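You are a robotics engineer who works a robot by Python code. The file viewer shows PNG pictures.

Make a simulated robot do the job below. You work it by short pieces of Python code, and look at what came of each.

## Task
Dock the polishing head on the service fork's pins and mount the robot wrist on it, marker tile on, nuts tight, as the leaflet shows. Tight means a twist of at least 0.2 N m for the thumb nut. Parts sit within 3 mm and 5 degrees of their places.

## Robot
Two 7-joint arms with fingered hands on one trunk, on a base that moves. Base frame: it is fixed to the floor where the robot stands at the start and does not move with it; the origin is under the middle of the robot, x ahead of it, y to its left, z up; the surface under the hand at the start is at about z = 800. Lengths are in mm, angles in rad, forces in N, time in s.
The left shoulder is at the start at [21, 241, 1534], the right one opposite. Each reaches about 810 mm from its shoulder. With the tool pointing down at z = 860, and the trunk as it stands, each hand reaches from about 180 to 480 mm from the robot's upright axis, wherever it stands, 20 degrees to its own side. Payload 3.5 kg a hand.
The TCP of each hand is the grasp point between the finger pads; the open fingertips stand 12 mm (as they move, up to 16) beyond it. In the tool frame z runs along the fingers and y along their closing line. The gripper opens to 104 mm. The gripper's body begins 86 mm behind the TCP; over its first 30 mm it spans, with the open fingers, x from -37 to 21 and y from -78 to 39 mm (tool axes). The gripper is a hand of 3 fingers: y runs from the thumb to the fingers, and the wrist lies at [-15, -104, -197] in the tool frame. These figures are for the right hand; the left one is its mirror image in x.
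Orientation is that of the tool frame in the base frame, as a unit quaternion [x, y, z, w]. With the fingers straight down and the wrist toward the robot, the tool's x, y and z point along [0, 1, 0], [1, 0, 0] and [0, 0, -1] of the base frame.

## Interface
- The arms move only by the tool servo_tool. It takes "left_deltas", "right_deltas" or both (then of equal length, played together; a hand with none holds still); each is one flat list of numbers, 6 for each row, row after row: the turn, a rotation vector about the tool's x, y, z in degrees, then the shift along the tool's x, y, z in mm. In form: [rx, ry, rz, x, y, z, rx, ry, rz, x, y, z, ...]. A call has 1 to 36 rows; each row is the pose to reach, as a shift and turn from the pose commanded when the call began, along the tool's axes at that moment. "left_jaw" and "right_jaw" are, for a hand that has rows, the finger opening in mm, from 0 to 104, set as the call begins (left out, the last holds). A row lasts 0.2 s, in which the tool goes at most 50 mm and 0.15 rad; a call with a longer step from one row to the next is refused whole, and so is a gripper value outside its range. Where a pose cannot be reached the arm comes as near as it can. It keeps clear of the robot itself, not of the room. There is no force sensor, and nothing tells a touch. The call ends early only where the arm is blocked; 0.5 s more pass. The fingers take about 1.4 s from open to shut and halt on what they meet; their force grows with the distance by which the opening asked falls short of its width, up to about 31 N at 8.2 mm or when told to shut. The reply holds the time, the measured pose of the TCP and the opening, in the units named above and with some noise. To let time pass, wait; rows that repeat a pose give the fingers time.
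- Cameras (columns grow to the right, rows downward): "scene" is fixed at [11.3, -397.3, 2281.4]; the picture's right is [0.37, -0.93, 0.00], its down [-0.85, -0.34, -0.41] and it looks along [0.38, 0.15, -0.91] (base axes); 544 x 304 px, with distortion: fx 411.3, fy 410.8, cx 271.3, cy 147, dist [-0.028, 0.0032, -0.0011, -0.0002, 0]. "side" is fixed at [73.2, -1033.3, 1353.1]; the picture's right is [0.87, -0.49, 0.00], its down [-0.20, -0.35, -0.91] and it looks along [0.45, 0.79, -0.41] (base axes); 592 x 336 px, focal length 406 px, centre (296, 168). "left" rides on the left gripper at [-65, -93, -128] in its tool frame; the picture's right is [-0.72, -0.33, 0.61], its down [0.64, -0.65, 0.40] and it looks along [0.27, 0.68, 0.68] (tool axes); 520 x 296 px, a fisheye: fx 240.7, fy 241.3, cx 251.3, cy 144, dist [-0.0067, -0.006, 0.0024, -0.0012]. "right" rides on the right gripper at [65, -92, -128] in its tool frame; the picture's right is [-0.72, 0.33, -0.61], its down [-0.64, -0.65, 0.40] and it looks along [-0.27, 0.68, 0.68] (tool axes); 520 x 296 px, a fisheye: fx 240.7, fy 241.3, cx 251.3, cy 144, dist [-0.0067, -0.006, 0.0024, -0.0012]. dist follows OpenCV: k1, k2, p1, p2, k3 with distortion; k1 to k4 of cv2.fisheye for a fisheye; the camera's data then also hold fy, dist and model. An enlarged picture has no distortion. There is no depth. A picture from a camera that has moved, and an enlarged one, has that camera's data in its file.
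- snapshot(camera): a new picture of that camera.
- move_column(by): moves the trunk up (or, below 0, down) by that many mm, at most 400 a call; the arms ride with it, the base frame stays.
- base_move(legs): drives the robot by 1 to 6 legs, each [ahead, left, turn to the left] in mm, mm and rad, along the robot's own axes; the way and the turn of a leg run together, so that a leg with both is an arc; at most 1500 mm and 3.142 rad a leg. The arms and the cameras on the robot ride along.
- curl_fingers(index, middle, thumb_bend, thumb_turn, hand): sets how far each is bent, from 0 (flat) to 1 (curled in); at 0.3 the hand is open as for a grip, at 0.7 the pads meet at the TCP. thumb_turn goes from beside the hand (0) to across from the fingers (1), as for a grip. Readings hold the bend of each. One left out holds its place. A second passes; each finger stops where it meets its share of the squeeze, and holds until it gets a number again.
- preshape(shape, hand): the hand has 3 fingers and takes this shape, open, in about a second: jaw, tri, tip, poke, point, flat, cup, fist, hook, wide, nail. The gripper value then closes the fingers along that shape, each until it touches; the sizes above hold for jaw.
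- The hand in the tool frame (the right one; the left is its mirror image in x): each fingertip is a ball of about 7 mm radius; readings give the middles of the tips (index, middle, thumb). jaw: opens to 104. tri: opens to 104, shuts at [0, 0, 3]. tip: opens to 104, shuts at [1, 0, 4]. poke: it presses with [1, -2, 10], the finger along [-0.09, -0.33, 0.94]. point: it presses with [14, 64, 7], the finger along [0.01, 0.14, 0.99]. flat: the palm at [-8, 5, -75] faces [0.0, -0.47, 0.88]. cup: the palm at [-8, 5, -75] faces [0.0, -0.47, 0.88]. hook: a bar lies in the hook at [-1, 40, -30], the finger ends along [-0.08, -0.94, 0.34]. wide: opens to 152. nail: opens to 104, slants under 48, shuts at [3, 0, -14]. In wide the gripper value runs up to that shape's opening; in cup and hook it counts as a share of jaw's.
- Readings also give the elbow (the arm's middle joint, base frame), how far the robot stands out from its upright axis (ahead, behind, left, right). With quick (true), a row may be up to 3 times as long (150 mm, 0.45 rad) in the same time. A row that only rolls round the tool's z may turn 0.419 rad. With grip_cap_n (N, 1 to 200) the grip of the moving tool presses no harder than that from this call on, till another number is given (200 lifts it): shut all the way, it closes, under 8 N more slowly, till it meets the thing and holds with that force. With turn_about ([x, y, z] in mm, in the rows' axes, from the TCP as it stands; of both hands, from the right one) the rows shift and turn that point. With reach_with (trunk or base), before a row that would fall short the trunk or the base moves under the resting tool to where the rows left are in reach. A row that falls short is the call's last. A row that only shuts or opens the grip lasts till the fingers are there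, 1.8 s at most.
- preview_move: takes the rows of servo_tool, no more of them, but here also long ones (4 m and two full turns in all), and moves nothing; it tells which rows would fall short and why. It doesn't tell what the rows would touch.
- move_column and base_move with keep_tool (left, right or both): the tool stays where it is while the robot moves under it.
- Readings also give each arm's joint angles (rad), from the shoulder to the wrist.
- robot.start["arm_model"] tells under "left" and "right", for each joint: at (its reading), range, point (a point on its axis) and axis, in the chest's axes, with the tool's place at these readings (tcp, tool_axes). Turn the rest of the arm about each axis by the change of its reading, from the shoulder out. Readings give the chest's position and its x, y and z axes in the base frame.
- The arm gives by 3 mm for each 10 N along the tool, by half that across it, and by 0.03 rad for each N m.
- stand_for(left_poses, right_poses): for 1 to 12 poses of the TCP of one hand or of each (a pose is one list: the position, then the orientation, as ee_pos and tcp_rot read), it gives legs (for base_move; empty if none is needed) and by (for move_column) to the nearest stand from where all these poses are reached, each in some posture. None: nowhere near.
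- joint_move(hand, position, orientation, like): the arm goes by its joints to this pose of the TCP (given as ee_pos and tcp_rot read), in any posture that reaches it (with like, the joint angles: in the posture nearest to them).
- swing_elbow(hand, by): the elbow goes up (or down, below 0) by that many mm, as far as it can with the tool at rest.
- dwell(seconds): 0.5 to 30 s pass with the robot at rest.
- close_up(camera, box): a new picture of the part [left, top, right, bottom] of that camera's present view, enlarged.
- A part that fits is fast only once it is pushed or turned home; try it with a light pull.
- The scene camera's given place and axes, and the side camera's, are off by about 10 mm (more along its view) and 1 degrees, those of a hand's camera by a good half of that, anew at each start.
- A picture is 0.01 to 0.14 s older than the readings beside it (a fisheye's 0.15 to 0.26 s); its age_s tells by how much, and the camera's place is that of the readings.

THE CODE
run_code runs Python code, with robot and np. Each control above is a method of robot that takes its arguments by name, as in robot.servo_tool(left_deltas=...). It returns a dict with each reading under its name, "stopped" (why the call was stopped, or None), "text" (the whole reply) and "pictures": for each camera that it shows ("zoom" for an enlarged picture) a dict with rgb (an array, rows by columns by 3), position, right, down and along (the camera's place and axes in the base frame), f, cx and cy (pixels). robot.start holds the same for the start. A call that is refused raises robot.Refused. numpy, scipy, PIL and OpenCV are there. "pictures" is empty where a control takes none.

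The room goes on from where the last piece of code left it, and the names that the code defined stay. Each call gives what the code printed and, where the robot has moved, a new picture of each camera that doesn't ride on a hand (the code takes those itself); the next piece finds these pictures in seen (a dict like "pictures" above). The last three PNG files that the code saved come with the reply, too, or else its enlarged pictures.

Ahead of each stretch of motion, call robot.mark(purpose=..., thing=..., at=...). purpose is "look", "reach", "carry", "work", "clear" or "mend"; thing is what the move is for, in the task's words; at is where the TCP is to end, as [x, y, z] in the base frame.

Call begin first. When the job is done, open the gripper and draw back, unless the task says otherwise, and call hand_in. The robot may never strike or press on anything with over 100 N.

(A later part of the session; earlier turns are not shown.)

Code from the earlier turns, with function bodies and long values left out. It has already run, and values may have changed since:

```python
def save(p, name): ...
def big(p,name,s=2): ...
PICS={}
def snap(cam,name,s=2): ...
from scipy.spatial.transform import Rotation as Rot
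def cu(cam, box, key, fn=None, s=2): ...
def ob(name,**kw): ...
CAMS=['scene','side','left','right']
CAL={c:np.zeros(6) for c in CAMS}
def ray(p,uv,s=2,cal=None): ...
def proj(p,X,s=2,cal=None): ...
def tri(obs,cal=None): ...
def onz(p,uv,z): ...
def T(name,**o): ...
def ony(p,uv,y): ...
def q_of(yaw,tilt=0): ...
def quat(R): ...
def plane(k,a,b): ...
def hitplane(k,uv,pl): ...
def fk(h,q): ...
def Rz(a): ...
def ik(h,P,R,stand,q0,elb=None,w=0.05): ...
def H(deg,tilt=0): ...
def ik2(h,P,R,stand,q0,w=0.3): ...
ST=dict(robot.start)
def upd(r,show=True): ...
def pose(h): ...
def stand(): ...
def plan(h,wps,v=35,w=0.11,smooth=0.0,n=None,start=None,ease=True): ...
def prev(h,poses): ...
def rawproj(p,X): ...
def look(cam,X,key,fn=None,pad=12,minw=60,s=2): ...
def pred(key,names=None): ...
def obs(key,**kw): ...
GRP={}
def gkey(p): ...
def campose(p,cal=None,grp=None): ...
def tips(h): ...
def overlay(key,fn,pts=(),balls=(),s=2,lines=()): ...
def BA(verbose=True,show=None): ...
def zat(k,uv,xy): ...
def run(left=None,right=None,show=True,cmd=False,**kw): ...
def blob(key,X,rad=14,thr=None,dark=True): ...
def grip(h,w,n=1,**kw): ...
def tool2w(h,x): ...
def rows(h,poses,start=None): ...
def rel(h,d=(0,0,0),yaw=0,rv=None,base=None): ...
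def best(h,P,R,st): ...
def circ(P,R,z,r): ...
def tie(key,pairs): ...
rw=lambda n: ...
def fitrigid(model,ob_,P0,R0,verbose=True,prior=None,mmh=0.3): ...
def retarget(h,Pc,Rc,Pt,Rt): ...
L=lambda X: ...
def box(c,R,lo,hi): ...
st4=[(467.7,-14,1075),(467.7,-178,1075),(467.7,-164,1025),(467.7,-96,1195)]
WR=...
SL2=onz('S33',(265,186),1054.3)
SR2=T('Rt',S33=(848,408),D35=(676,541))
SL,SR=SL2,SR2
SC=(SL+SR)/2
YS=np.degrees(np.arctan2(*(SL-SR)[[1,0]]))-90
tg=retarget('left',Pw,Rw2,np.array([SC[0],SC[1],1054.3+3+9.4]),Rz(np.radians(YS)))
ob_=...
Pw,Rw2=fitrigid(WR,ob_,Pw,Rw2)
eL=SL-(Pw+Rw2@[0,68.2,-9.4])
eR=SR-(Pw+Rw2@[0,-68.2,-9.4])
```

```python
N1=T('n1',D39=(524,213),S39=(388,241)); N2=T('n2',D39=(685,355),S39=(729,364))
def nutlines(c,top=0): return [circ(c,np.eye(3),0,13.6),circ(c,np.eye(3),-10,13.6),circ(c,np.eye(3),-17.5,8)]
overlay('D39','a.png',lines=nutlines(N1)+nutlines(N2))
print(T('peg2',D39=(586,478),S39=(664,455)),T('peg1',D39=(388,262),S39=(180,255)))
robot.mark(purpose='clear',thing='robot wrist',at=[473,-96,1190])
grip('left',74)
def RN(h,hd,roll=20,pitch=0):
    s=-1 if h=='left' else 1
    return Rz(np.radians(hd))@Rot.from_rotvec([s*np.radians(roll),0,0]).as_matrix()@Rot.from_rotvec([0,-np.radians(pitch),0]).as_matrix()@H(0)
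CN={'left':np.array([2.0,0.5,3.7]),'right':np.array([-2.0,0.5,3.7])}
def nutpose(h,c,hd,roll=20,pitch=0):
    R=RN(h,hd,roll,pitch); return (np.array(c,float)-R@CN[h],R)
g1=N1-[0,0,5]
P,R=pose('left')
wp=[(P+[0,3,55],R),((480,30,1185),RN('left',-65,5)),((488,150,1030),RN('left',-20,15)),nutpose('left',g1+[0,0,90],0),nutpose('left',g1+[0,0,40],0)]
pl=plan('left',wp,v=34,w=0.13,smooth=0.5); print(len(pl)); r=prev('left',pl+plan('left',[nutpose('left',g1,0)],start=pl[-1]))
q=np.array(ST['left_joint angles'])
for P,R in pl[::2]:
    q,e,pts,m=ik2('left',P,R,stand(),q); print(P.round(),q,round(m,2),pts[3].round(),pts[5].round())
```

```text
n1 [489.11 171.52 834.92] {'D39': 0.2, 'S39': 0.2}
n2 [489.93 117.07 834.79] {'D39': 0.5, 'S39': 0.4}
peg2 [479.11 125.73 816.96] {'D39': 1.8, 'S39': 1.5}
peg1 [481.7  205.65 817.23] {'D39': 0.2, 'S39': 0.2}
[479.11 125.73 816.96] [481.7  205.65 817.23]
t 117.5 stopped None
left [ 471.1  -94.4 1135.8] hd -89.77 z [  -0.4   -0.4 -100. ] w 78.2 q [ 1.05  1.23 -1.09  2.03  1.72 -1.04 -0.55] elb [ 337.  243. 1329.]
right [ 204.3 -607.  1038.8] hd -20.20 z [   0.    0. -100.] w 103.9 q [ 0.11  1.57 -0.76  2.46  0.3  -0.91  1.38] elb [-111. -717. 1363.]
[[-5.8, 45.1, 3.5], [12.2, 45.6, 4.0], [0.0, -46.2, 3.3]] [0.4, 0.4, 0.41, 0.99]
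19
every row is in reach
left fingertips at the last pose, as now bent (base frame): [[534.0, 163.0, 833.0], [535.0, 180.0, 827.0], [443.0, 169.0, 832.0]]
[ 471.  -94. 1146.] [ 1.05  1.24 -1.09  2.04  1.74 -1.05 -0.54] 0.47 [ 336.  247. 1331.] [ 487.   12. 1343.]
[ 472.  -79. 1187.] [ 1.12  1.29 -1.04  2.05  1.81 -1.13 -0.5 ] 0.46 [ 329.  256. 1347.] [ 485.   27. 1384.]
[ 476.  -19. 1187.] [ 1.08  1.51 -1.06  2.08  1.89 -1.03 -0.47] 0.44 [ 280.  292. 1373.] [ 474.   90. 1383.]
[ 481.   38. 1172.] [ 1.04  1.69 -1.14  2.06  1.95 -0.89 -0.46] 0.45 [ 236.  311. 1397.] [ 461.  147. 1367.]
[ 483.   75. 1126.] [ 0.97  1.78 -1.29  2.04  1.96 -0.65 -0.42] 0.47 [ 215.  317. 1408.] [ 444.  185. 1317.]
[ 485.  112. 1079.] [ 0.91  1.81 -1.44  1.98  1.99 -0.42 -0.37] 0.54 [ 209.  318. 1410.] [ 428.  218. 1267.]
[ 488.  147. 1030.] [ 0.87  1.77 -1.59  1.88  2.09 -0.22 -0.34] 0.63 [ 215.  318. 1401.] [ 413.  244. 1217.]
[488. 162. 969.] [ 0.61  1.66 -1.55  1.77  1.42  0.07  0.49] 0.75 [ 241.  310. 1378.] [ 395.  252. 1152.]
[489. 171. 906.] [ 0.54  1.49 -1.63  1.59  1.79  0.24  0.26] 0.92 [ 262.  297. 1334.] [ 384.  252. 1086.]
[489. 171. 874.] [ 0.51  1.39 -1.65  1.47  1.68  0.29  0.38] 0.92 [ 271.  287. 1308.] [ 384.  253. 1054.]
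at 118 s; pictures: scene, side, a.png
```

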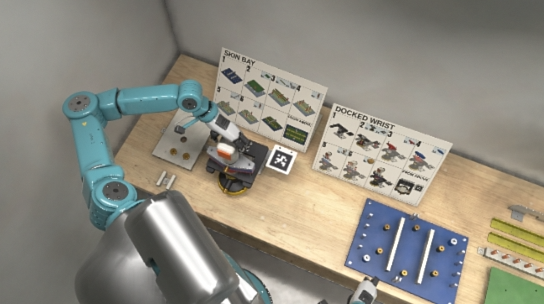

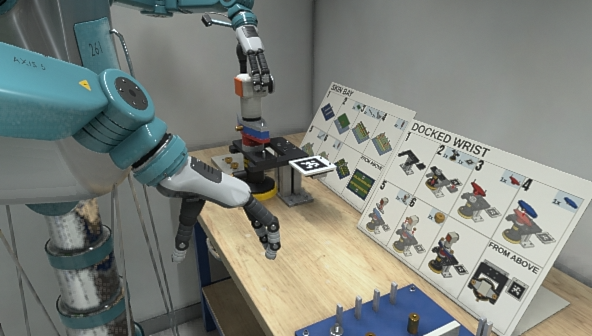

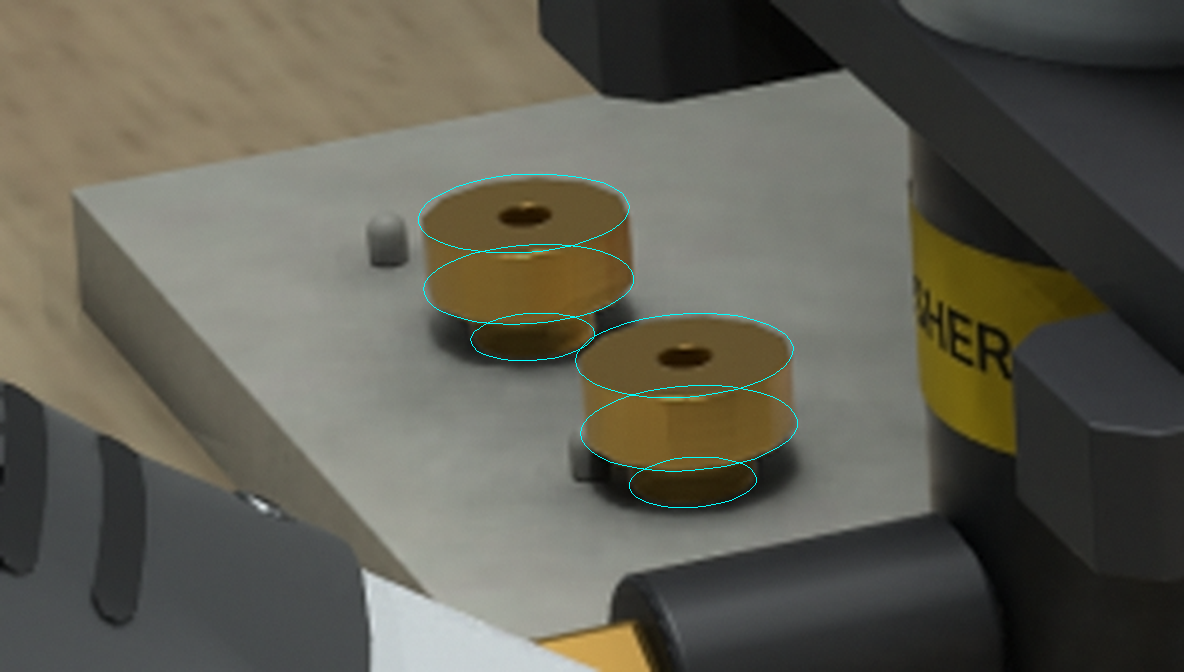

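```python
P,R=pose('left')
for hp in (-30,-45):
    wp=[(P+[0,3,55],R),((480,30,1185),RN('left',-75,5)),((488,150,1030),RN('left',(hp-65)/2,15)),nutpose('left',g1+[0,0,90],hp),nutpose('left',g1+[0,0,40],hp),nutpose('left',g1,hp)]
    pl=plan('left',wp,v=34,w=0.13,smooth=0.5); r=prev('left',pl)
    q=np.array(ST['left_joint angles'])
    for Pi,Ri in pl[::2]+pl[-1:]:
        q,e,pts,m=ik2('left',Pi,Ri,stand(),q); print(Pi.round(),q,round(m,2),pts[3].round(),pts[5].round())
q=np.array([1.1,1.2,-1.4,2.1,1.2,-1.0,0.3])
for hd in(-50,-20,10,40):
    q,e,pts,m=ik2('left',*nutpose('left',[468.2,-27.8,1060],hd),stand(),q); print(hd,q,round(m,2),pts[3].round(),pts[5].round())
```

```text
every row is in reach
left fingertips at the last pose, as now bent (base frame): [[524.0, 142.0, 833.0], [533.0, 156.0, 827.0], [448.0, 192.0, 832.0]]
[ 471.  -94. 1147.] [ 1.05  1.24 -1.09  2.04  1.74 -1.06 -0.54] 0.47 [ 336.  247. 1332.] [ 487.   12. 1344.]
[ 472.  -77. 1188.] [ 1.12  1.29 -1.04  2.05  1.83 -1.14 -0.52] 0.46 [ 329.  257. 1347.] [ 487.   29. 1384.]
[ 477.  -12. 1187.] [ 1.08  1.5  -1.05  2.03  1.95 -1.09 -0.6 ] 0.49 [ 284.  290. 1371.] [ 485.   96. 1383.]
[ 481.   45. 1165.] [ 1.03  1.64 -1.13  1.96  2.07 -1.   -0.71] 0.55 [ 248.  307. 1389.] [ 482.  156. 1359.]
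[ 484.   86. 1112.] [ 0.95  1.7  -1.28  1.87  2.18 -0.83 -0.83] 0.65 [ 235.  312. 1394.] [ 476.  203. 1303.]
[ 486.  127. 1059.] [ 0.9   1.69 -1.43  1.72  2.37 -0.7  -1.  ] 0.49 [ 237.  311. 1388.] [ 470.  247. 1247.]
[ 488.  156. 1000.] [ 1.44  1.62 -2.14  1.55  2.59 -0.6  -1.15] 0.27 [ 245.  308. 1364.] [ 458.  278. 1185.]
[488. 169. 935.] [-0.44  1.31 -0.2   1.38  2.43 -0.59 -1.04] 0.44 [ 225.  302. 1293.] [ 441.  292. 1115.]
[488. 171. 868.] [-0.18  1.08 -0.35  1.11  2.3  -0.68 -1.12] 0.56 [ 225.  271. 1227.] [ 439.  294. 1048.]
[488. 171. 834.] [-0.06  0.96 -0.38  0.91  2.26 -0.75 -1.22] 0.6 [ 233.  247. 1198.] [ 439.  294. 1014.]
[488. 171. 834.] [-0.06  0.96 -0.38  0.91  2.26 -0.75 -1.22] 0.6 [ 233.  247. 1198.] [ 439.  294. 1014.]
every row is in reach
left fingertips at the last pose, as now bent (base frame): [[516.0, 134.0, 833.0], [528.0, 145.0, 827.0], [455.0, 202.0, 832.0]]
[ 471.  -94. 1147.] [ 1.05  1.24 -1.09  2.04  1.74 -1.06 -0.54] 0.47 [ 336.  247. 1332.] [ 487.   12. 1344.]
[ 472.  -77. 1188.] [ 1.12  1.29 -1.04  2.05  1.83 -1.14 -0.52] 0.46 [ 329.  257. 1347.] [ 487.   29. 1384.]
[ 477.  -12. 1187.] [ 1.08  1.5  -1.05  2.03  1.95 -1.09 -0.6 ] 0.49 [ 284.  290. 1371.] [ 485.   96. 1383.]
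[ 481.   45. 1165.] [ 1.03  1.64 -1.13  1.95  2.07 -1.01 -0.73] 0.56 [ 250.  306. 1388.] [ 484.  156. 1359.]
[ 484.   86. 1112.] [ 0.95  1.68 -1.27  1.84  2.19 -0.88 -0.89] 0.67 [ 240.  310. 1390.] [ 484.  202. 1304.]
[ 486.  127. 1059.] [ 0.89  1.65 -1.39  1.67  2.38 -0.8  -1.08] 0.48 [ 245.  308. 1382.] [ 483.  248. 1248.]
[ 488.  156. 1000.] [ 0.28  1.56 -0.96  1.46  2.6  -0.75 -1.28] 0.26 [ 261.  301. 1359.] [ 479.  282. 1185.]
[488. 169. 935.] [-0.09  1.29 -0.49  1.22  2.42 -0.84 -1.23] 0.44 [ 249.  289. 1283.] [ 473.  300. 1115.]
[488. 171. 868.] [ 0.09  1.06 -0.57  0.89  2.32 -0.94 -1.35] 0.54 [ 259.  253. 1222.] [ 472.  303. 1048.]
[488. 171. 834.] [ 0.21  0.92 -0.6   0.63  2.28 -1.02 -1.47] 0.58 [ 275.  220. 1195.] [ 472.  303. 1014.]
[488. 171. 834.] [ 0.21  0.92 -0.6   0.63  2.28 -1.02 -1.47] 0.58 [ 275.  220. 1195.] [ 472.  303. 1014.]
-50 [ 0.97  1.48 -1.41  2.    1.82 -0.57 -0.18] 0.52 [ 283.  289. 1353.] [ 463.  105. 1244.]
-20 [ 0.9   1.56 -1.44  2.26  0.73 -0.52  1.23] 0.26 [ 264.  300. 1364.] [ 397.   84. 1244.]
10 [ 0.83  1.46 -1.42  2.44  0.29 -1.07  2.01] 0.08 [ 283.  288. 1341.] [ 351.   34. 1244.]
40 [ 0.78  1.19 -1.34  2.46  0.31 -1.71  2.42] 0.05 [ 324.  243. 1286.] [ 336.  -33. 1244.]
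at 118 s; pictures: scene, side
```

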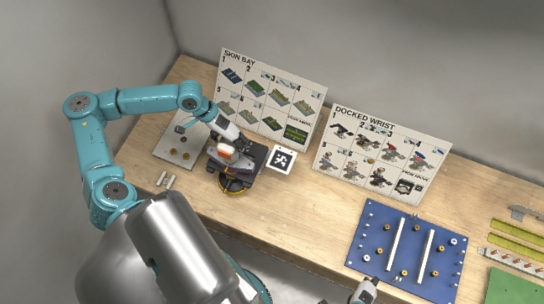

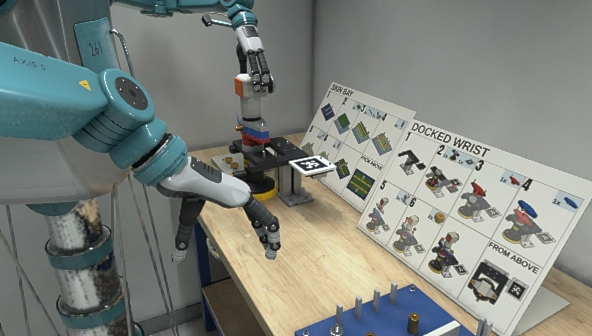

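```python
P,R=pose('left'); hp=-35
run(left=plan('left',[(P+[1,1,52],R)],v=26,n=3),show=False)
wp=[((480,30,1185),RN('left',-75,5)),((488,150,1030),RN('left',-50,15)),nutpose('left',g1+[0,0,90],hp),nutpose('left',g1+[0,0,32],hp)]
pl=plan('left',wp,v=34,w=0.13,smooth=0.5); r=prev('left',pl)
assert 'every row' in r['text']
robot.mark(purpose='reach',thing='thumb nut',at=list(nutpose('left',g1,hp)[0]))
run(left=pl,left_jaw=44); print(ST['left_fingertips'])
look('left',[N1,N2]+tips('left'),'L40',pad=16); overlay('L40','a.png',pts=[N1,N2],balls=[(t,7) for t in tips('left')])
look('side',[N1,N2]+tips('left'),'D40',pad=10); overlay('D40','b.png',pts=[N1,N2],balls=[(t,7) for t in tips('left')])
look('scene',[(467.7,-14,1055),(467.7,-178,1055),(467.7,-96,1160),(467.7,-96,1000)],'S40','c.png',pad=8)
```

```text
every row is in reach
left fingertips at the last pose, as now bent (base frame): [[522.0, 140.0, 865.0], [532.0, 153.0, 860.0], [452.0, 195.0, 865.0]]
t 123.1 stopped None
left [487.9 171.2 867.7] hd -34.68 z [-19.5 -28.2 -93.9] w 43.3 q [ 0.12  1.19 -0.83  1.04  2.69 -0.68 -1.37] elb [ 259.  268. 1249.]
right [ 204.3 -607.1 1038.5] hd -19.95 z [  -0.3    0.  -100. ] w 103.9 q [ 0.11  1.57 -0.76  2.46  0.31 -0.91  1.38] elb [-111. -717. 1363.]
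[[-6.5, 28.8, 4.1], [11.1, 29.7, 4.4], [-1.0, -29.8, 3.2]]
at 123 s; pictures: scene, side, a.png, b.png, c.png
```

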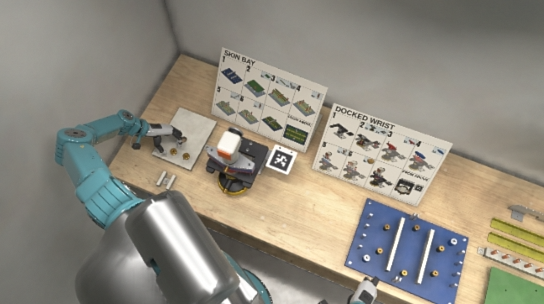

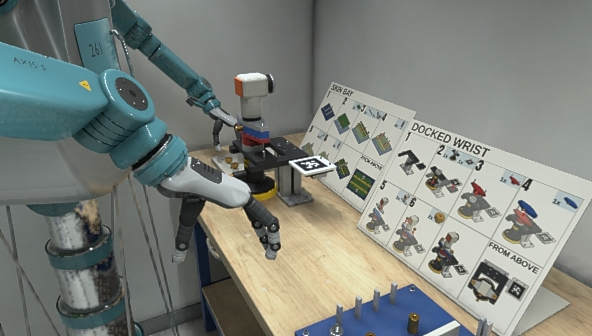

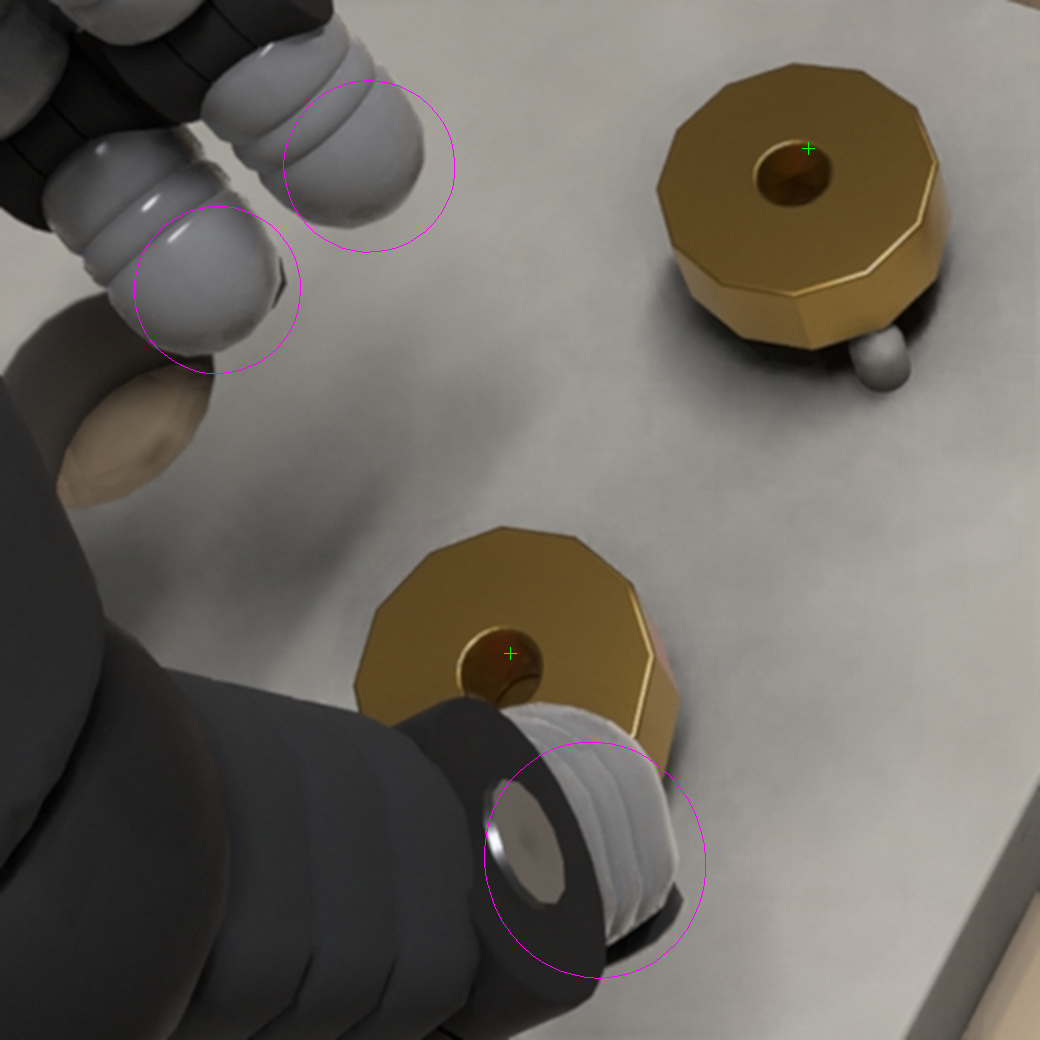

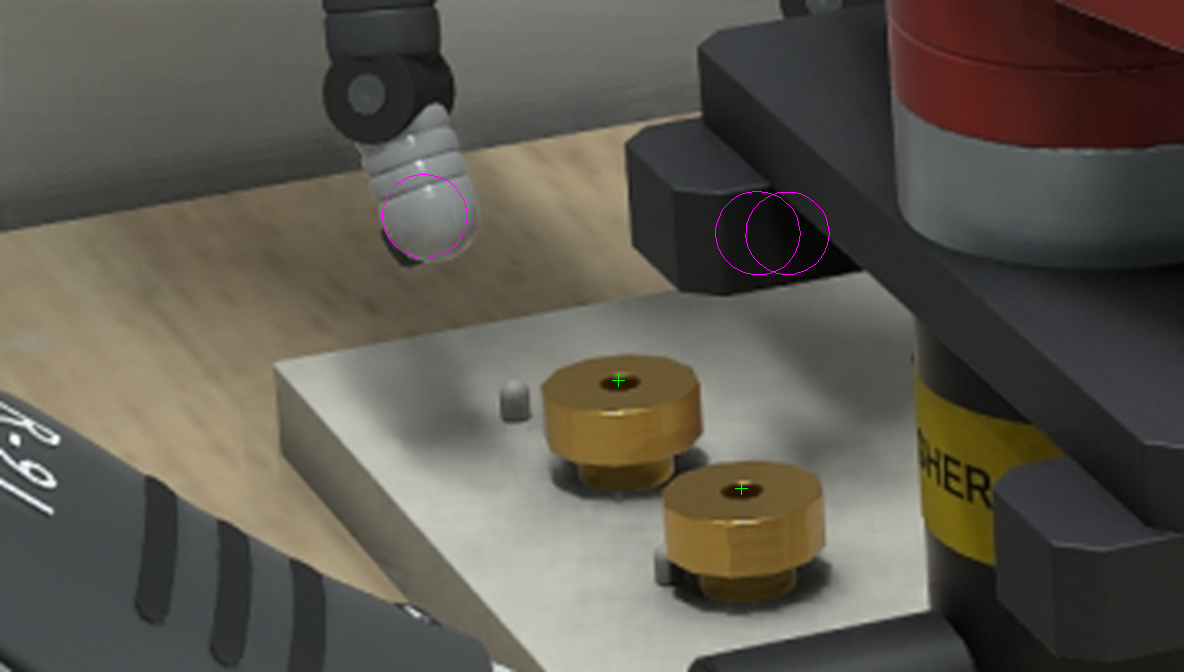

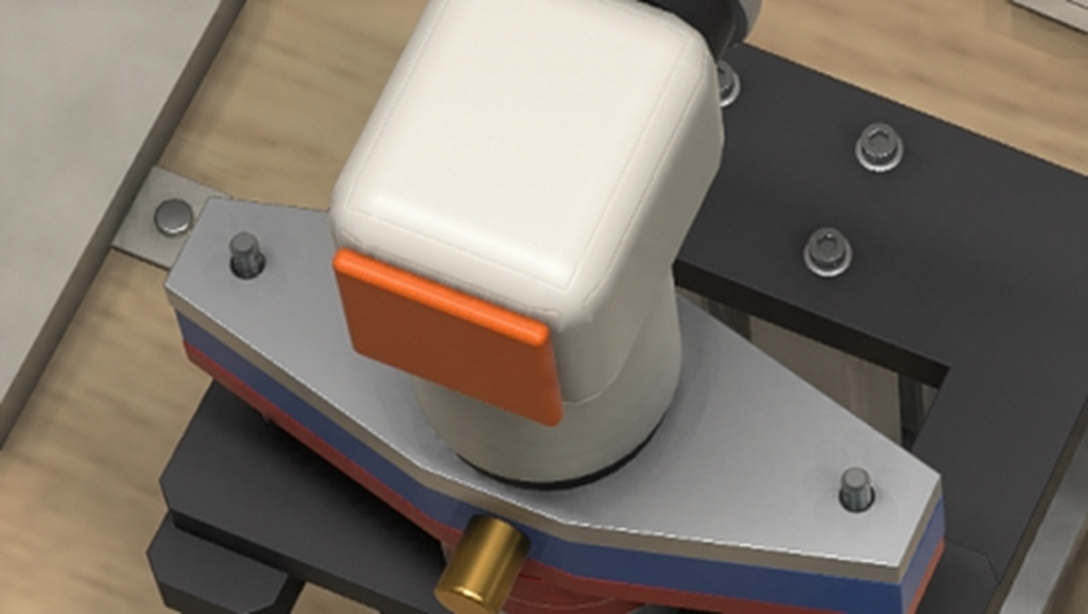

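```python
for k,p in PICS.items():
    if p.get('cam')=='left' and 'tool' in p:
        P,R=p['tool']; print(k,R.T@(p['position']-P),(R.T@np.array(p['along'])).round(4)*100,p['f'],GRP.get(gkey(p),np.zeros(6))[3:])
print(np.degrees(CAL['left'][:3]),CAL['left'][3:])
print(onz('S40',(244,241),1054.3),onz('S40',(854,475),1054.3),SL,SR)
```

```text
L5 [ -64.37  -90.93 -130.82] [26.9  68.47 67.73] 428.5 [0.05 0.74 0.48]
L6 [ -64.37  -90.93 -130.82] [26.9  68.47 67.73] 249.7 [0.05 0.74 0.48]
L7 [ -64.37  -90.93 -130.82] [26.9  68.47 67.73] 1429.3 [0.05 0.74 0.48]
L8 [ -65.65  -90.91 -129.19] [27.01 68.34 67.83] 1057.3 [-0.15 -0.41 -0.42]
L9 [ -65.65  -90.91 -129.19] [27.01 68.34 67.83] 546.9 [-0.15 -0.41 -0.42]
L10 [ -65.65  -90.91 -129.19] [27.01 68.34 67.83] 660.5 [-0.15 -0.41 -0.42]
L11 [ -66.07  -92.93 -128.59] [26.73 68.38 67.9 ] 648.4 [0. 0. 0.]
L12 [ -66.07  -92.93 -128.59] [26.73 68.38 67.9 ] 458.7 [0. 0. 0.]
L13 [ -64.18  -91.65 -130.14] [26.9  68.34 67.86] 684.8 [ 0.04  0.11 -0.03]
L14 [ -65.16  -90.84 -129.64] [27.   68.25 67.92] 643.1 [ 0.25 -0.1   0.03]
L15 [ -64.07  -91.4  -128.63] [26.58 68.54 67.79] 588.6 [0. 0. 0.]
L16 [ -67.89  -91.18 -129.32] [26.64 68.44 67.85] 734.6 [0. 0. 0.]
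L17 [ -61.49  -93.21 -130.06] [26.68 68.43 67.86] 731.7 [ 0.02 -1.68  0.68]
L18 [ -61.49  -93.21 -130.06] [26.68 68.43 67.86] 578.2 [ 0.02 -1.68  0.68]
L19 [ -61.49  -93.21 -130.06] [26.68 68.43 67.86] 823.0 [ 0.02 -1.68  0.68]
L20 [ -64.71  -93.33 -130.03] [26.98 68.3  67.87] 697.9 [0. 0. 0.]
L21 [ -64.51  -91.75 -129.11] [26.85 68.27 67.94] 743.2 [-0.19  0.03  0.02]
L22 [ -65.43  -91.47 -129.46] [26.86 68.23 67.98] 624.9 [0. 0. 0.]
L23 [ -66.6  -90.8 -130.5] [26.82 68.41 67.84] 784.9 [0. 0. 0.]
L24 [ -64.69  -91.8  -129.71] [26.89 68.43 67.78] 698.4 [0. 0. 0.]
L25 [ -64.91  -89.59 -129.24] [26.64 68.31 68.01] 497.9 [ 0.31  0.34 -0.64]
L26 [ -66.88  -91.63 -129.54] [26.62 68.33 67.99] 615.2 [0. 0. 0.]
L27 [ -65.04  -90.59 -130.54] [26.83 68.23 68.01] 635.4 [0. 0. 0.]
L28 [ -63.87  -90.74 -129.56] [26.81 68.38 67.87] 626.6 [-1.28  0.31 -0.21]
L29 [ -65.17  -90.03 -130.2 ] [26.92 68.19 68.  ] 682.4 [0. 0. 0.]
L30 [ -63.73  -90.85 -128.16] [27.   68.6  67.57] 634.5 [0. 0. 0.]
L31 [ -64.74  -91.23 -128.46] [27.07 68.58 67.55] 635.4 [0. 0. 0.]
L32 [ -63.97  -89.87 -129.45] [27.06 68.42 67.72] 699.4 [0. 0. 0.]
L33 [ -63.97  -89.87 -129.45] [27.06 68.42 67.72] 707.2 [0. 0. 0.]
L40 [ -64.17  -89.64 -129.6 ] [26.7  68.33 67.96] 1072.8 [0. 0. 0.]
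[ 0.07  0.17 -0.34] [ 2.49  2.56 11.64]
[ 468.97  -27.71 1054.3 ] [ 467.27 -163.55 1054.3 ] [ 468.21  -27.77 1054.3 ] [ 466.79 -163.98 1054.3 ]
at 123 s; pictures: none, as the robot has not moved
```

```python
Ms=[(p['tool'][1].T@(p['position']-p['tool'][0]),p['tool'][1].T@campose(p,{c:np.zeros(6) for c in CAMS},{})[1]) for k,p in PICS.items() if p.get('cam')=='left' and 'tool' in p]
MNT={'left':(np.mean([m[0] for m in Ms],0),Rot.from_matrix(np.array([m[1] for m in Ms])).mean().as_matrix())}
CAL['lt']=CAL['left'].copy()
def toolpic(key):
    p=PICS[key]; o,R=MNT[p['cam']]
    q=dict(rgb=p['rgb'],f=p['f'],cx=p['cx'],cy=p['cy'],position=o,right=R[:,0],down=R[:,1],along=R[:,2],cam=p['cam'][0]+'t'); PICS[key+'t']=q; return key+'t'
for k,tp,uvs in [('L40',ST['left_fingertips'],[(345,149),(197,274)]),('L8',[[-6.2,51.8,4.1],[10.9,51.9,3.5]],[(316,468),(181,582)]),('L25',[[-6.0,45.8,4.2],[10.7,46.0,4.2]],[(247,267),(180,321)]),('L14',[[-6.4,49.0,3.9],[11.0,49.1,4.0]],[(214,172),(134,244)])]:
    kt=toolpic(k); o,R=campose(PICS[kt])
    for t,uv in zip(tp,uvs): print(k,((np.array(uv)-proj(kt,t))*((t-o)@R)[2]/2/PICS[k]['f']).round(2))
look('scene',[N1,N2]+tips('left'),'S41',pad=10,minw=50); overlay('S41','a.png',pts=[N1,N2],balls=[(t,7) for t in tips('left')])
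```

```text
L40 [-1.47 -0.55]
L40 [-1.3  -0.36]
L8 [-0.47 -0.06]
L8 [-0.48 -0.12]
L25 [-1.48 -1.51]
L25 [-2.55 -1.57]
L14 [-1.7  -0.83]
L14 [-1.54 -1.04]
at 123 s; pictures: a.png
```

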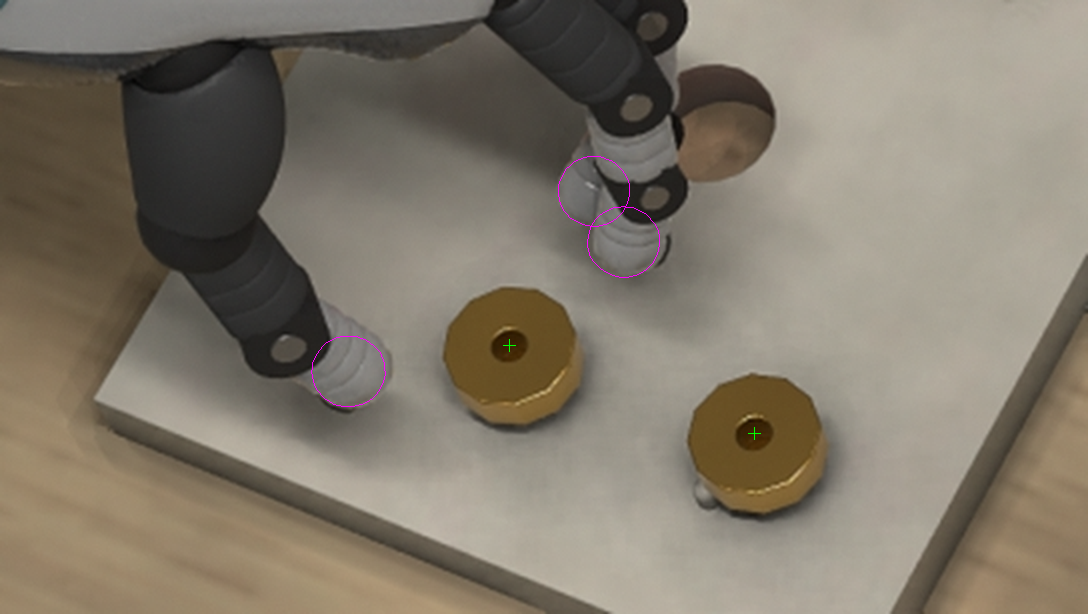

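```python
CAL['lt']=CAL['left']+np.array([0,0,0,1.4,0.7,0])
run(left=plan('left',[nutpose('left',g1+[0,0,0.5],hp)],v=10))
grip('left',0,grip_cap_n=20)
look('left',[N1]+tips('left'),'L41','a.png',pad=20)
robot.mark(purpose='carry',thing='thumb nut',at=[468.5,-27.8,1070])
run(left=plan('left',[rel('left',(0,0,40))],v=13)); print(ST['left_fingertips'])
nc=tool2w('left',CN['left'])
look('left',[nc]+tips('left'),'L42','b.png',pad=20)
look('side',[nc]+tips('left'),'D42','c.png',pad=10,minw=45)
```

```text
t 124.6 stopped None
left [489.4 171.  835.1] hd -35.35 z [-19.7 -27.9 -94. ] w 43.3 q [ 0.11  1.02 -0.65  0.84  2.48 -0.79 -1.36] elb [ 257.  247. 1208.]
right [ 204.3 -607.1 1039. ] hd -19.95 z [  -0.2   -0.1 -100. ] w 103.9 q [ 0.11  1.58 -0.76  2.46  0.31 -0.91  1.38] elb [-111. -719. 1360.]
t 126.1 stopped None
left [489.5 171.3 835.3] hd -35.45 z [-19.8 -27.9 -94. ] w 18.9 q [ 0.11  1.02 -0.65  0.85  2.48 -0.79 -1.36] elb [ 257.  247. 1208.]
right [ 204.2 -607.  1038.9] hd -20.20 z [   0.    0. -100.] w 103.9 q [ 0.11  1.58 -0.76  2.46  0.31 -0.91  1.38] elb [-111. -719. 1360.]
[[-6.1, 15.3, 4.3], [10.6, 16.5, 3.7], [-0.9, -18.2, 3.8]] [0.63, 0.62, 0.62, 1.0]
t 127.7 stopped None
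left [488.5 171.2 872.9] hd -35.46 z [-19.9 -28.  -93.9] w 17.5 q [-0.    1.17 -0.61  1.08  2.51 -0.7  -1.27] elb [ 246.  271. 1243.]
right [ 204.3 -607.  1038.9] hd -20.20 z [   0.    0. -100.] w 103.9 q [ 0.11  1.58 -0.76  2.46  0.31 -0.91  1.38] elb [-111. -719. 1360.]
[[-6.1, 15.3, 4.3], [12.0, 17.4, 4.0], [-0.9, -18.2, 3.8]]
at 128 s; pictures: scene, side, a.png, b.png, c.png
```

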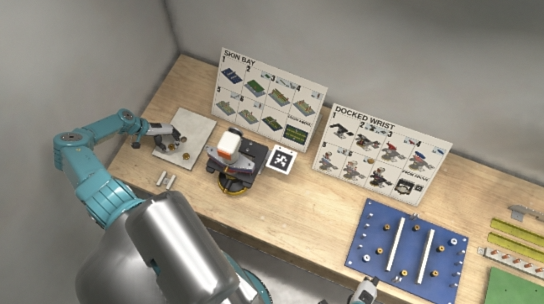

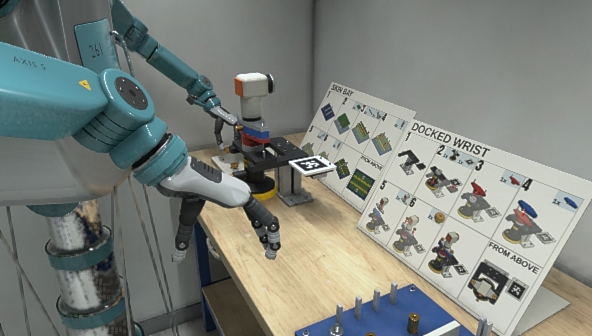

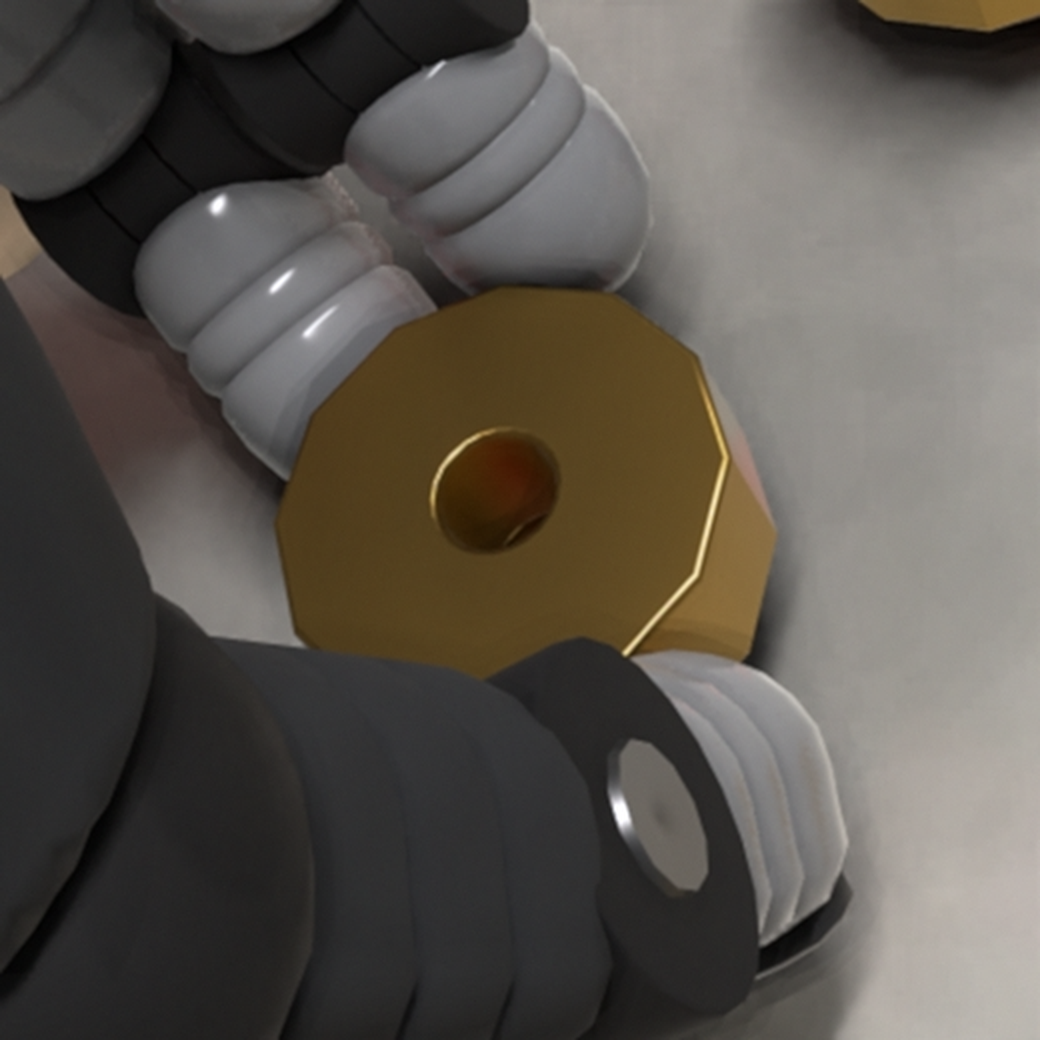

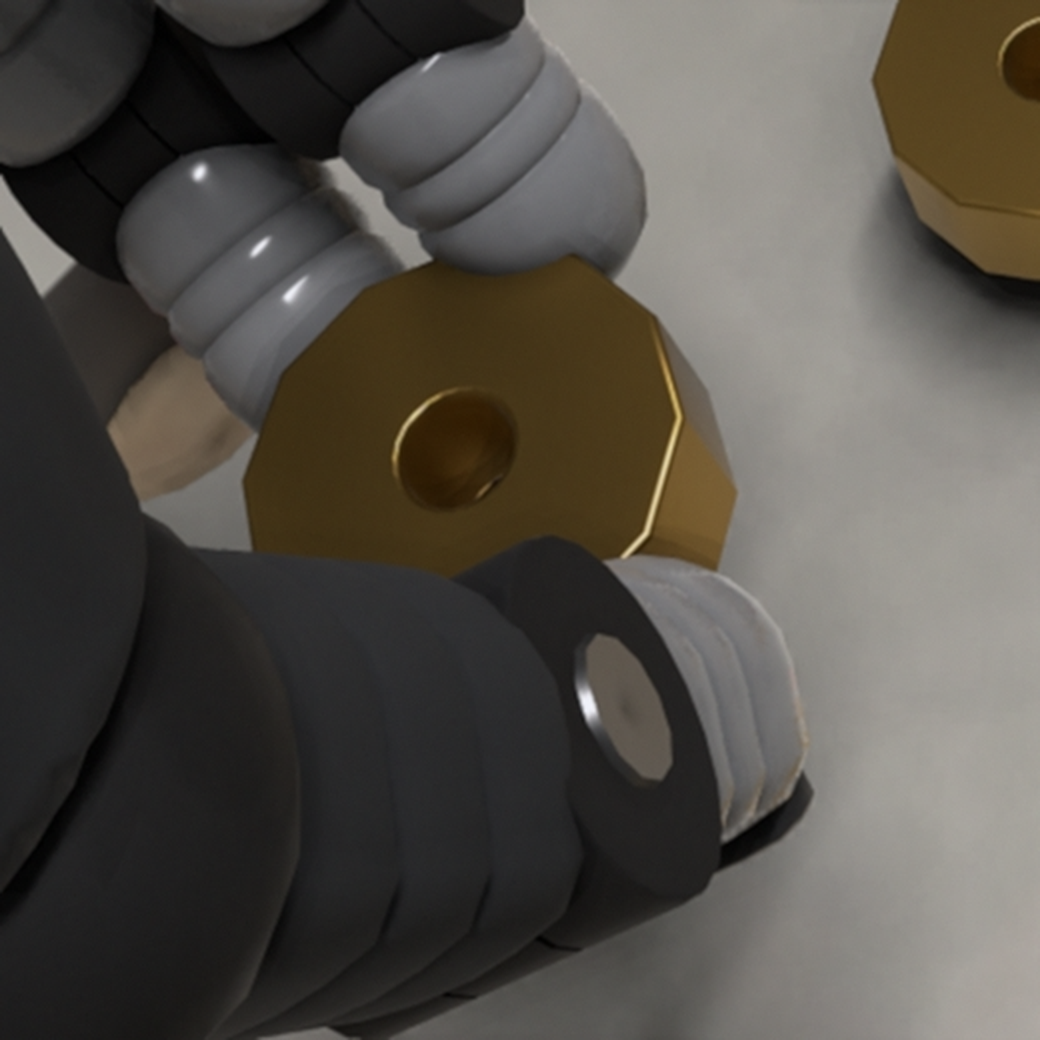

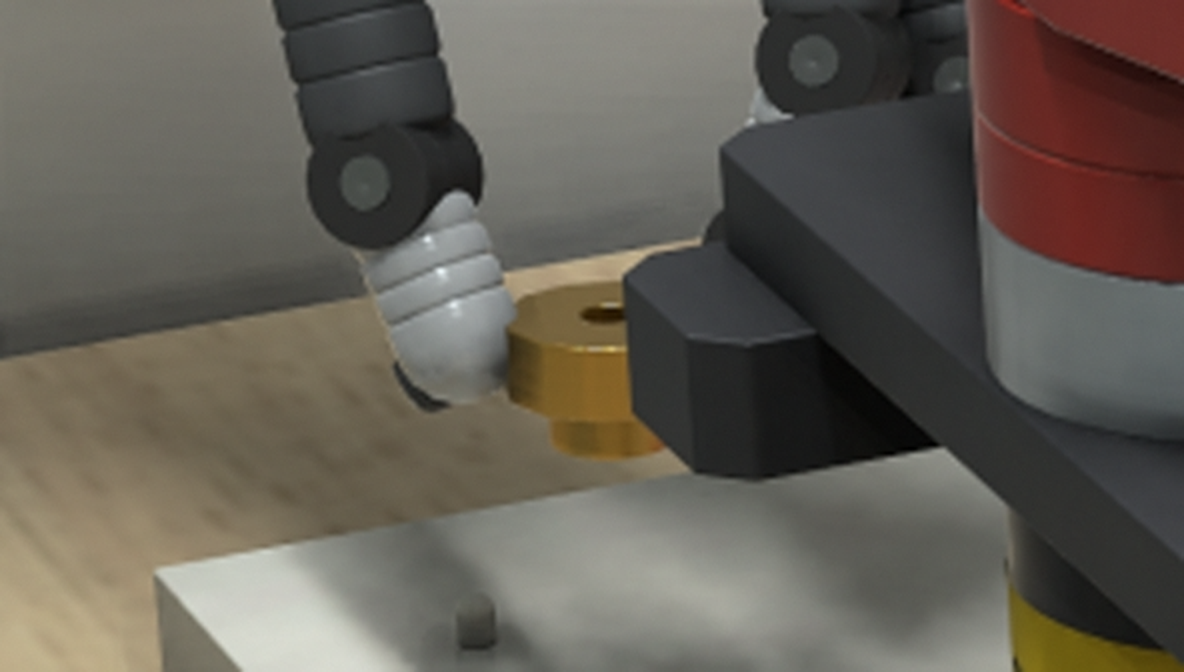

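```python
NUT={'c':(0,0,0)}
for i in range(12):
    NUT['t%d'%i]=(13.55*np.cos(i*np.pi/6),13.55*np.sin(i*np.pi/6),0); NUT['b%d'%i]=NUT['t%d'%i][:2]+(-10,)
def fitnut(key,ob,P0,R0,prior=None,extra={}):
    bestf=None
    for a in range(0,360,30):
        Ra=R0@Rz(np.radians(a)); e=sum(np.linalg.norm(proj(key,P0+Ra@np.array(NUT[n]))-uv) for n,uv in ob.items())
        if bestf is None or e<bestf[0]: bestf=(e,Ra)
    return fitrigid(NUT,{key:ob,**extra},P0,bestf[1],mmh=0.1,prior=prior)
Rn=RN('left',0); R0t=Rn.T  # nut axes in the tool frame
kt=toolpic('L41'); Pn,Rn1=fitnut(kt,dict(c=(495,489),t0=(698,574),t1=(726,458),t2=(698,356),t3=(615,293),t4=(503,287),t6=(314,411),t7=(276,522),t8=(295,635),b1=(776,531)),CN['left']+R0t@[0,0,5],R0t)
print('axis err deg',np.degrees((Rn@Rn1[:,2])[:2]))
kt=toolpic('L42'); Pn,Rn2=fitnut(kt,dict(c=(455,449),t0=(647,535),t1=(679,415),t2=(654,315),t3=(574,255),t5=(364,289),t6=(281,376),t7=(244,484),b1=(736,490)),CN['left']+R0t@[0,0,5],R0t)
print('axis err deg',np.degrees((Rn@Rn2[:,2])[:2]),'expected top',CN['left']+R0t@[0,0,5])
r=upd(robot.move_column(by=75)); print(ST['chest position'])
nc=tool2w('left',CN['left'])
look('left',[nc]+tips('left'),'L43','a.png',pad=20)
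look('side',[nc]+tips('left'),'D43','b.png',pad=10,minw=45)
look('scene',[nc]+tips('left'),'S43','c.png',pad=10,minw=45)
```

```text
P [2.   0.26 1.63] yaw -126.89 up [-19.     0.04] res 1.5 sd [1.07 1.04 0.64] [0.42 0.59 0.83]
   L41t {'c': [2.0, 2.0], 't0': [-0.0, 2.0], 't1': [2.0, -1.0], 't2': [-4.0, -2.0], 't3': [-3.0, -1.0], 't4': [1.0, -4.0], 't6': [-0.0, 3.0], 't7': [0.0, 1.0], 't8': [1.0, -6.0], 'b1': [1.0, 5.0]}
axis err deg [0.04 0.64]
P [3.8  1.77 1.37] yaw -126.51 up [-16.84   0.83] res 1.0 sd [1.1  1.03 0.57] [0.51 0.73 1.02]
   L42t {'c': [1.0, 1.0], 't0': [1.0, -1.0], 't1': [1.0, 1.0], 't2': [-4.0, -1.0], 't3': [-2.0, -2.0], 't5': [-1.0, 1.0], 't6': [1.0, -1.0], 't7': [0.0, -1.0], 'b1': [1.0, 3.0]}
axis err deg [0.83 2.91] expected top [ 0.29  0.5  -1.  ]
t 129.2 stopped None
left [490.4 170.  947.7] hd -35.46 z [-19.9 -28.  -93.9] w 18.1 q [-0.14  0.86  0.07  1.05  1.79 -0.99 -1.02] elb [ 209.  245. 1256.]
right [ 203.8 -605.4 1113.5] hd -19.95 z [   0.    0. -100.] w 103.9 q [ 0.02  1.55 -0.66  2.44  0.34 -0.92  1.34] elb [-118. -714. 1428.]
[28.3, -192.2, 1451.9]
at 129 s; pictures: scene, side, a.png, b.png, c.png
```

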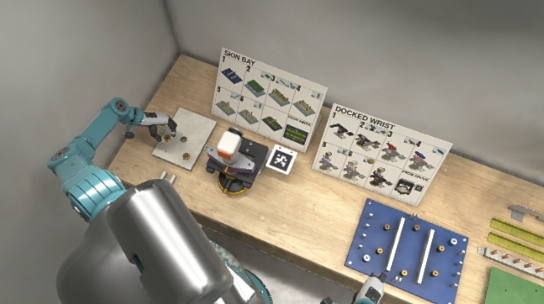

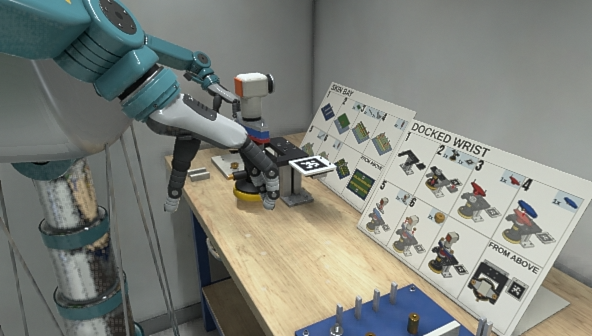

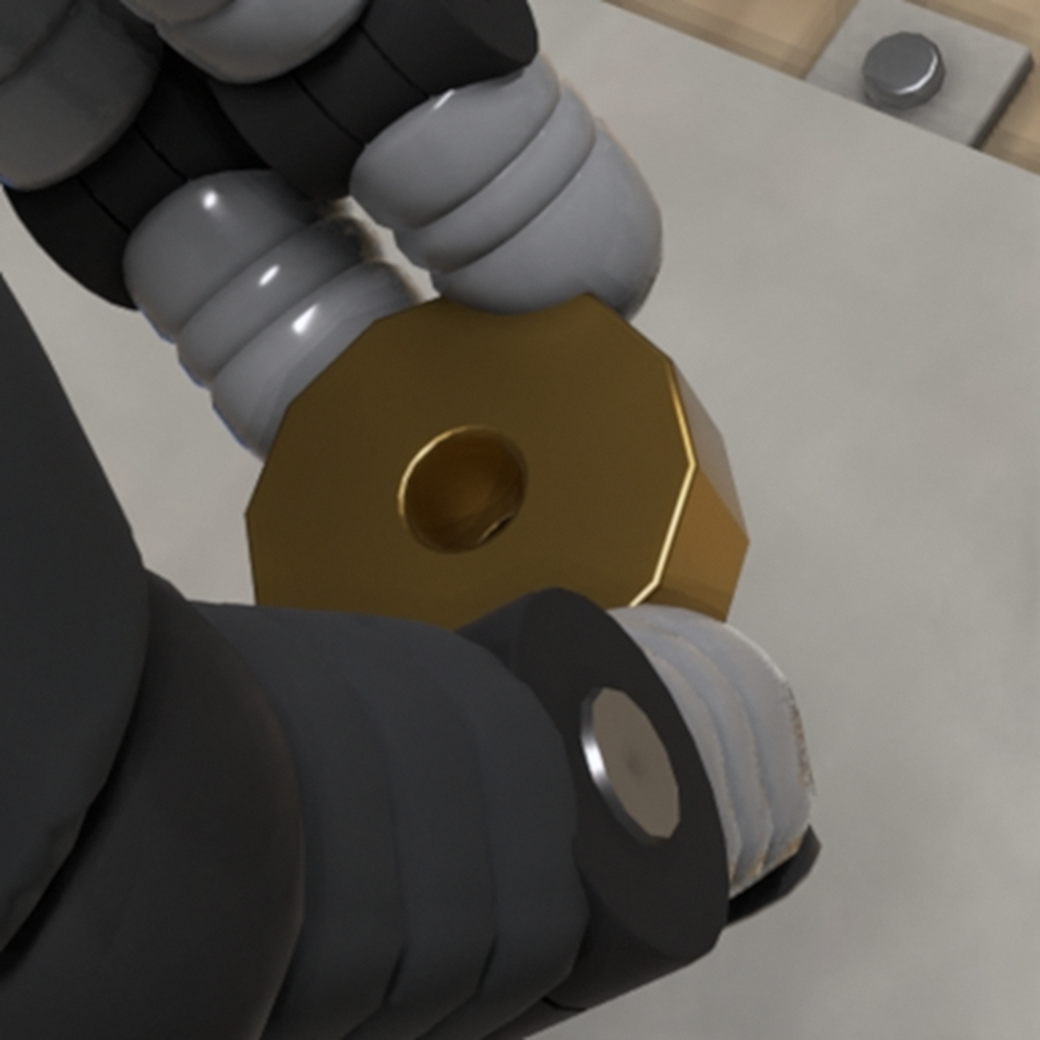

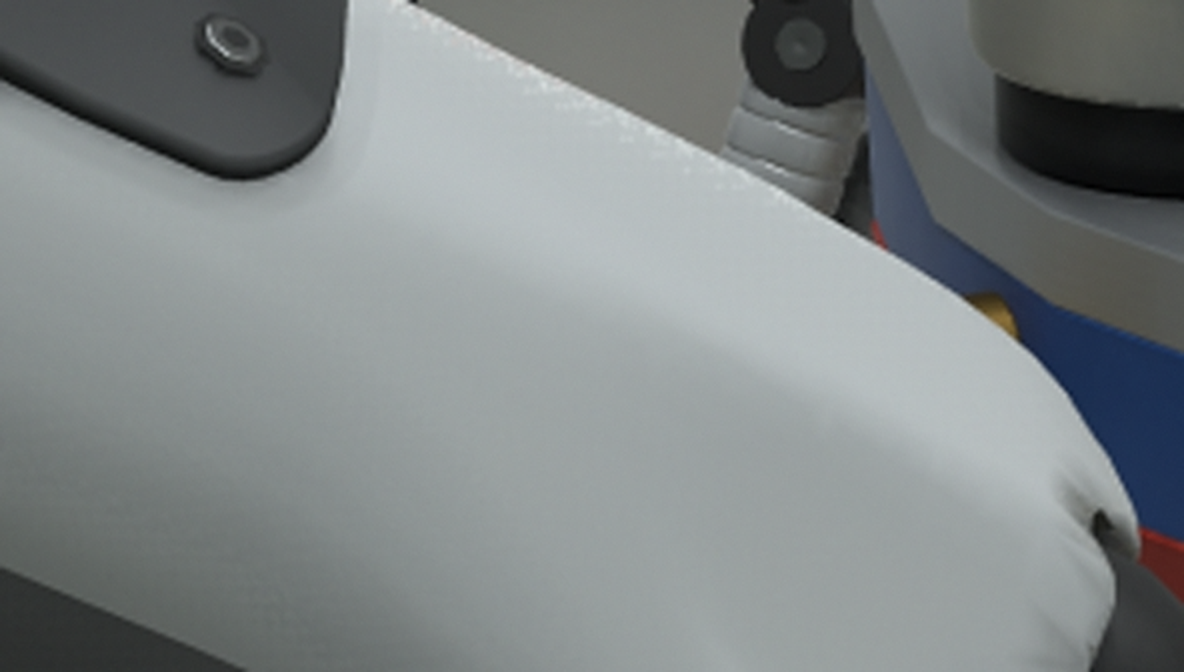

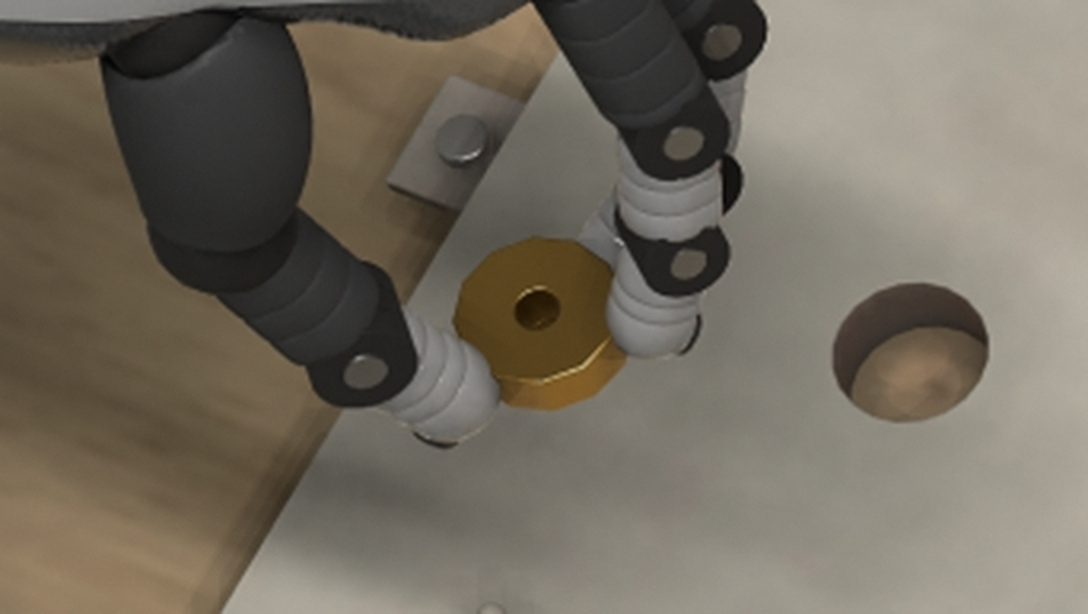

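```python
def inhand(h,hk,huv,wk,wuv):
    P,R=pose(h); o,d=ray(toolpic(hk),huv); A=np.eye(3)-np.outer(d,d); b=A@o
    for k,uv in zip(wk,wuv):
        o2,d2=ray(k,uv); o2=R.T@(o2-P); d2=R.T@d2; M=np.eye(3)-np.outer(d2,d2); A=A+M; b=b+M@o2
    X=np.linalg.solve(A,b); print('in hand',X,'res',(proj(hk+'t',X)-huv).round(1),[(proj(k,P+R@X)-uv).round(1) for k,uv in zip(wk,wuv)]); return X
top=inhand('left','L43',(463,488),['S43'],[(536,308)])
kt=toolpic('L43'); Pn,Rn3=fitnut(kt,dict(c=(463,488),t0=(658,584),t1=(692,465),t2=(670,360),t3=(588,294),t5=(376,320),t6=(290,405),t7=(247,515),b1=(749,541)),Pn,Rn2)
print('axis err deg',np.degrees((Rn@Rn3[:,2])[:2]))
SL=onz('S40',(244,241),1054.3); SR=onz('S40',(854,475),1054.3)
```

```text
in hand [ 1.95 -0.33 -1.52] res [8.2 2.2] [array([ 0. , -2.9])]
P [3.95 2.12 1.4 ] yaw -124.35 up [-17.78   0.06] res 0.8 sd [1.06 1.01 0.56] [0.5  0.71 0.99]
   L43t {'c': [2.0, 2.0], 't0': [-1.0, 0.0], 't1': [2.0, -0.0], 't2': [-3.0, -1.0], 't3': [1.0, -1.0], 't5': [-1.0, 1.0], 't6': [-0.0, -0.0], 't7': [1.0, -1.0], 'b1': [-0.0, 1.0]}
axis err deg [0.06 1.92]
at 129 s; pictures: none, as the robot has not moved
```

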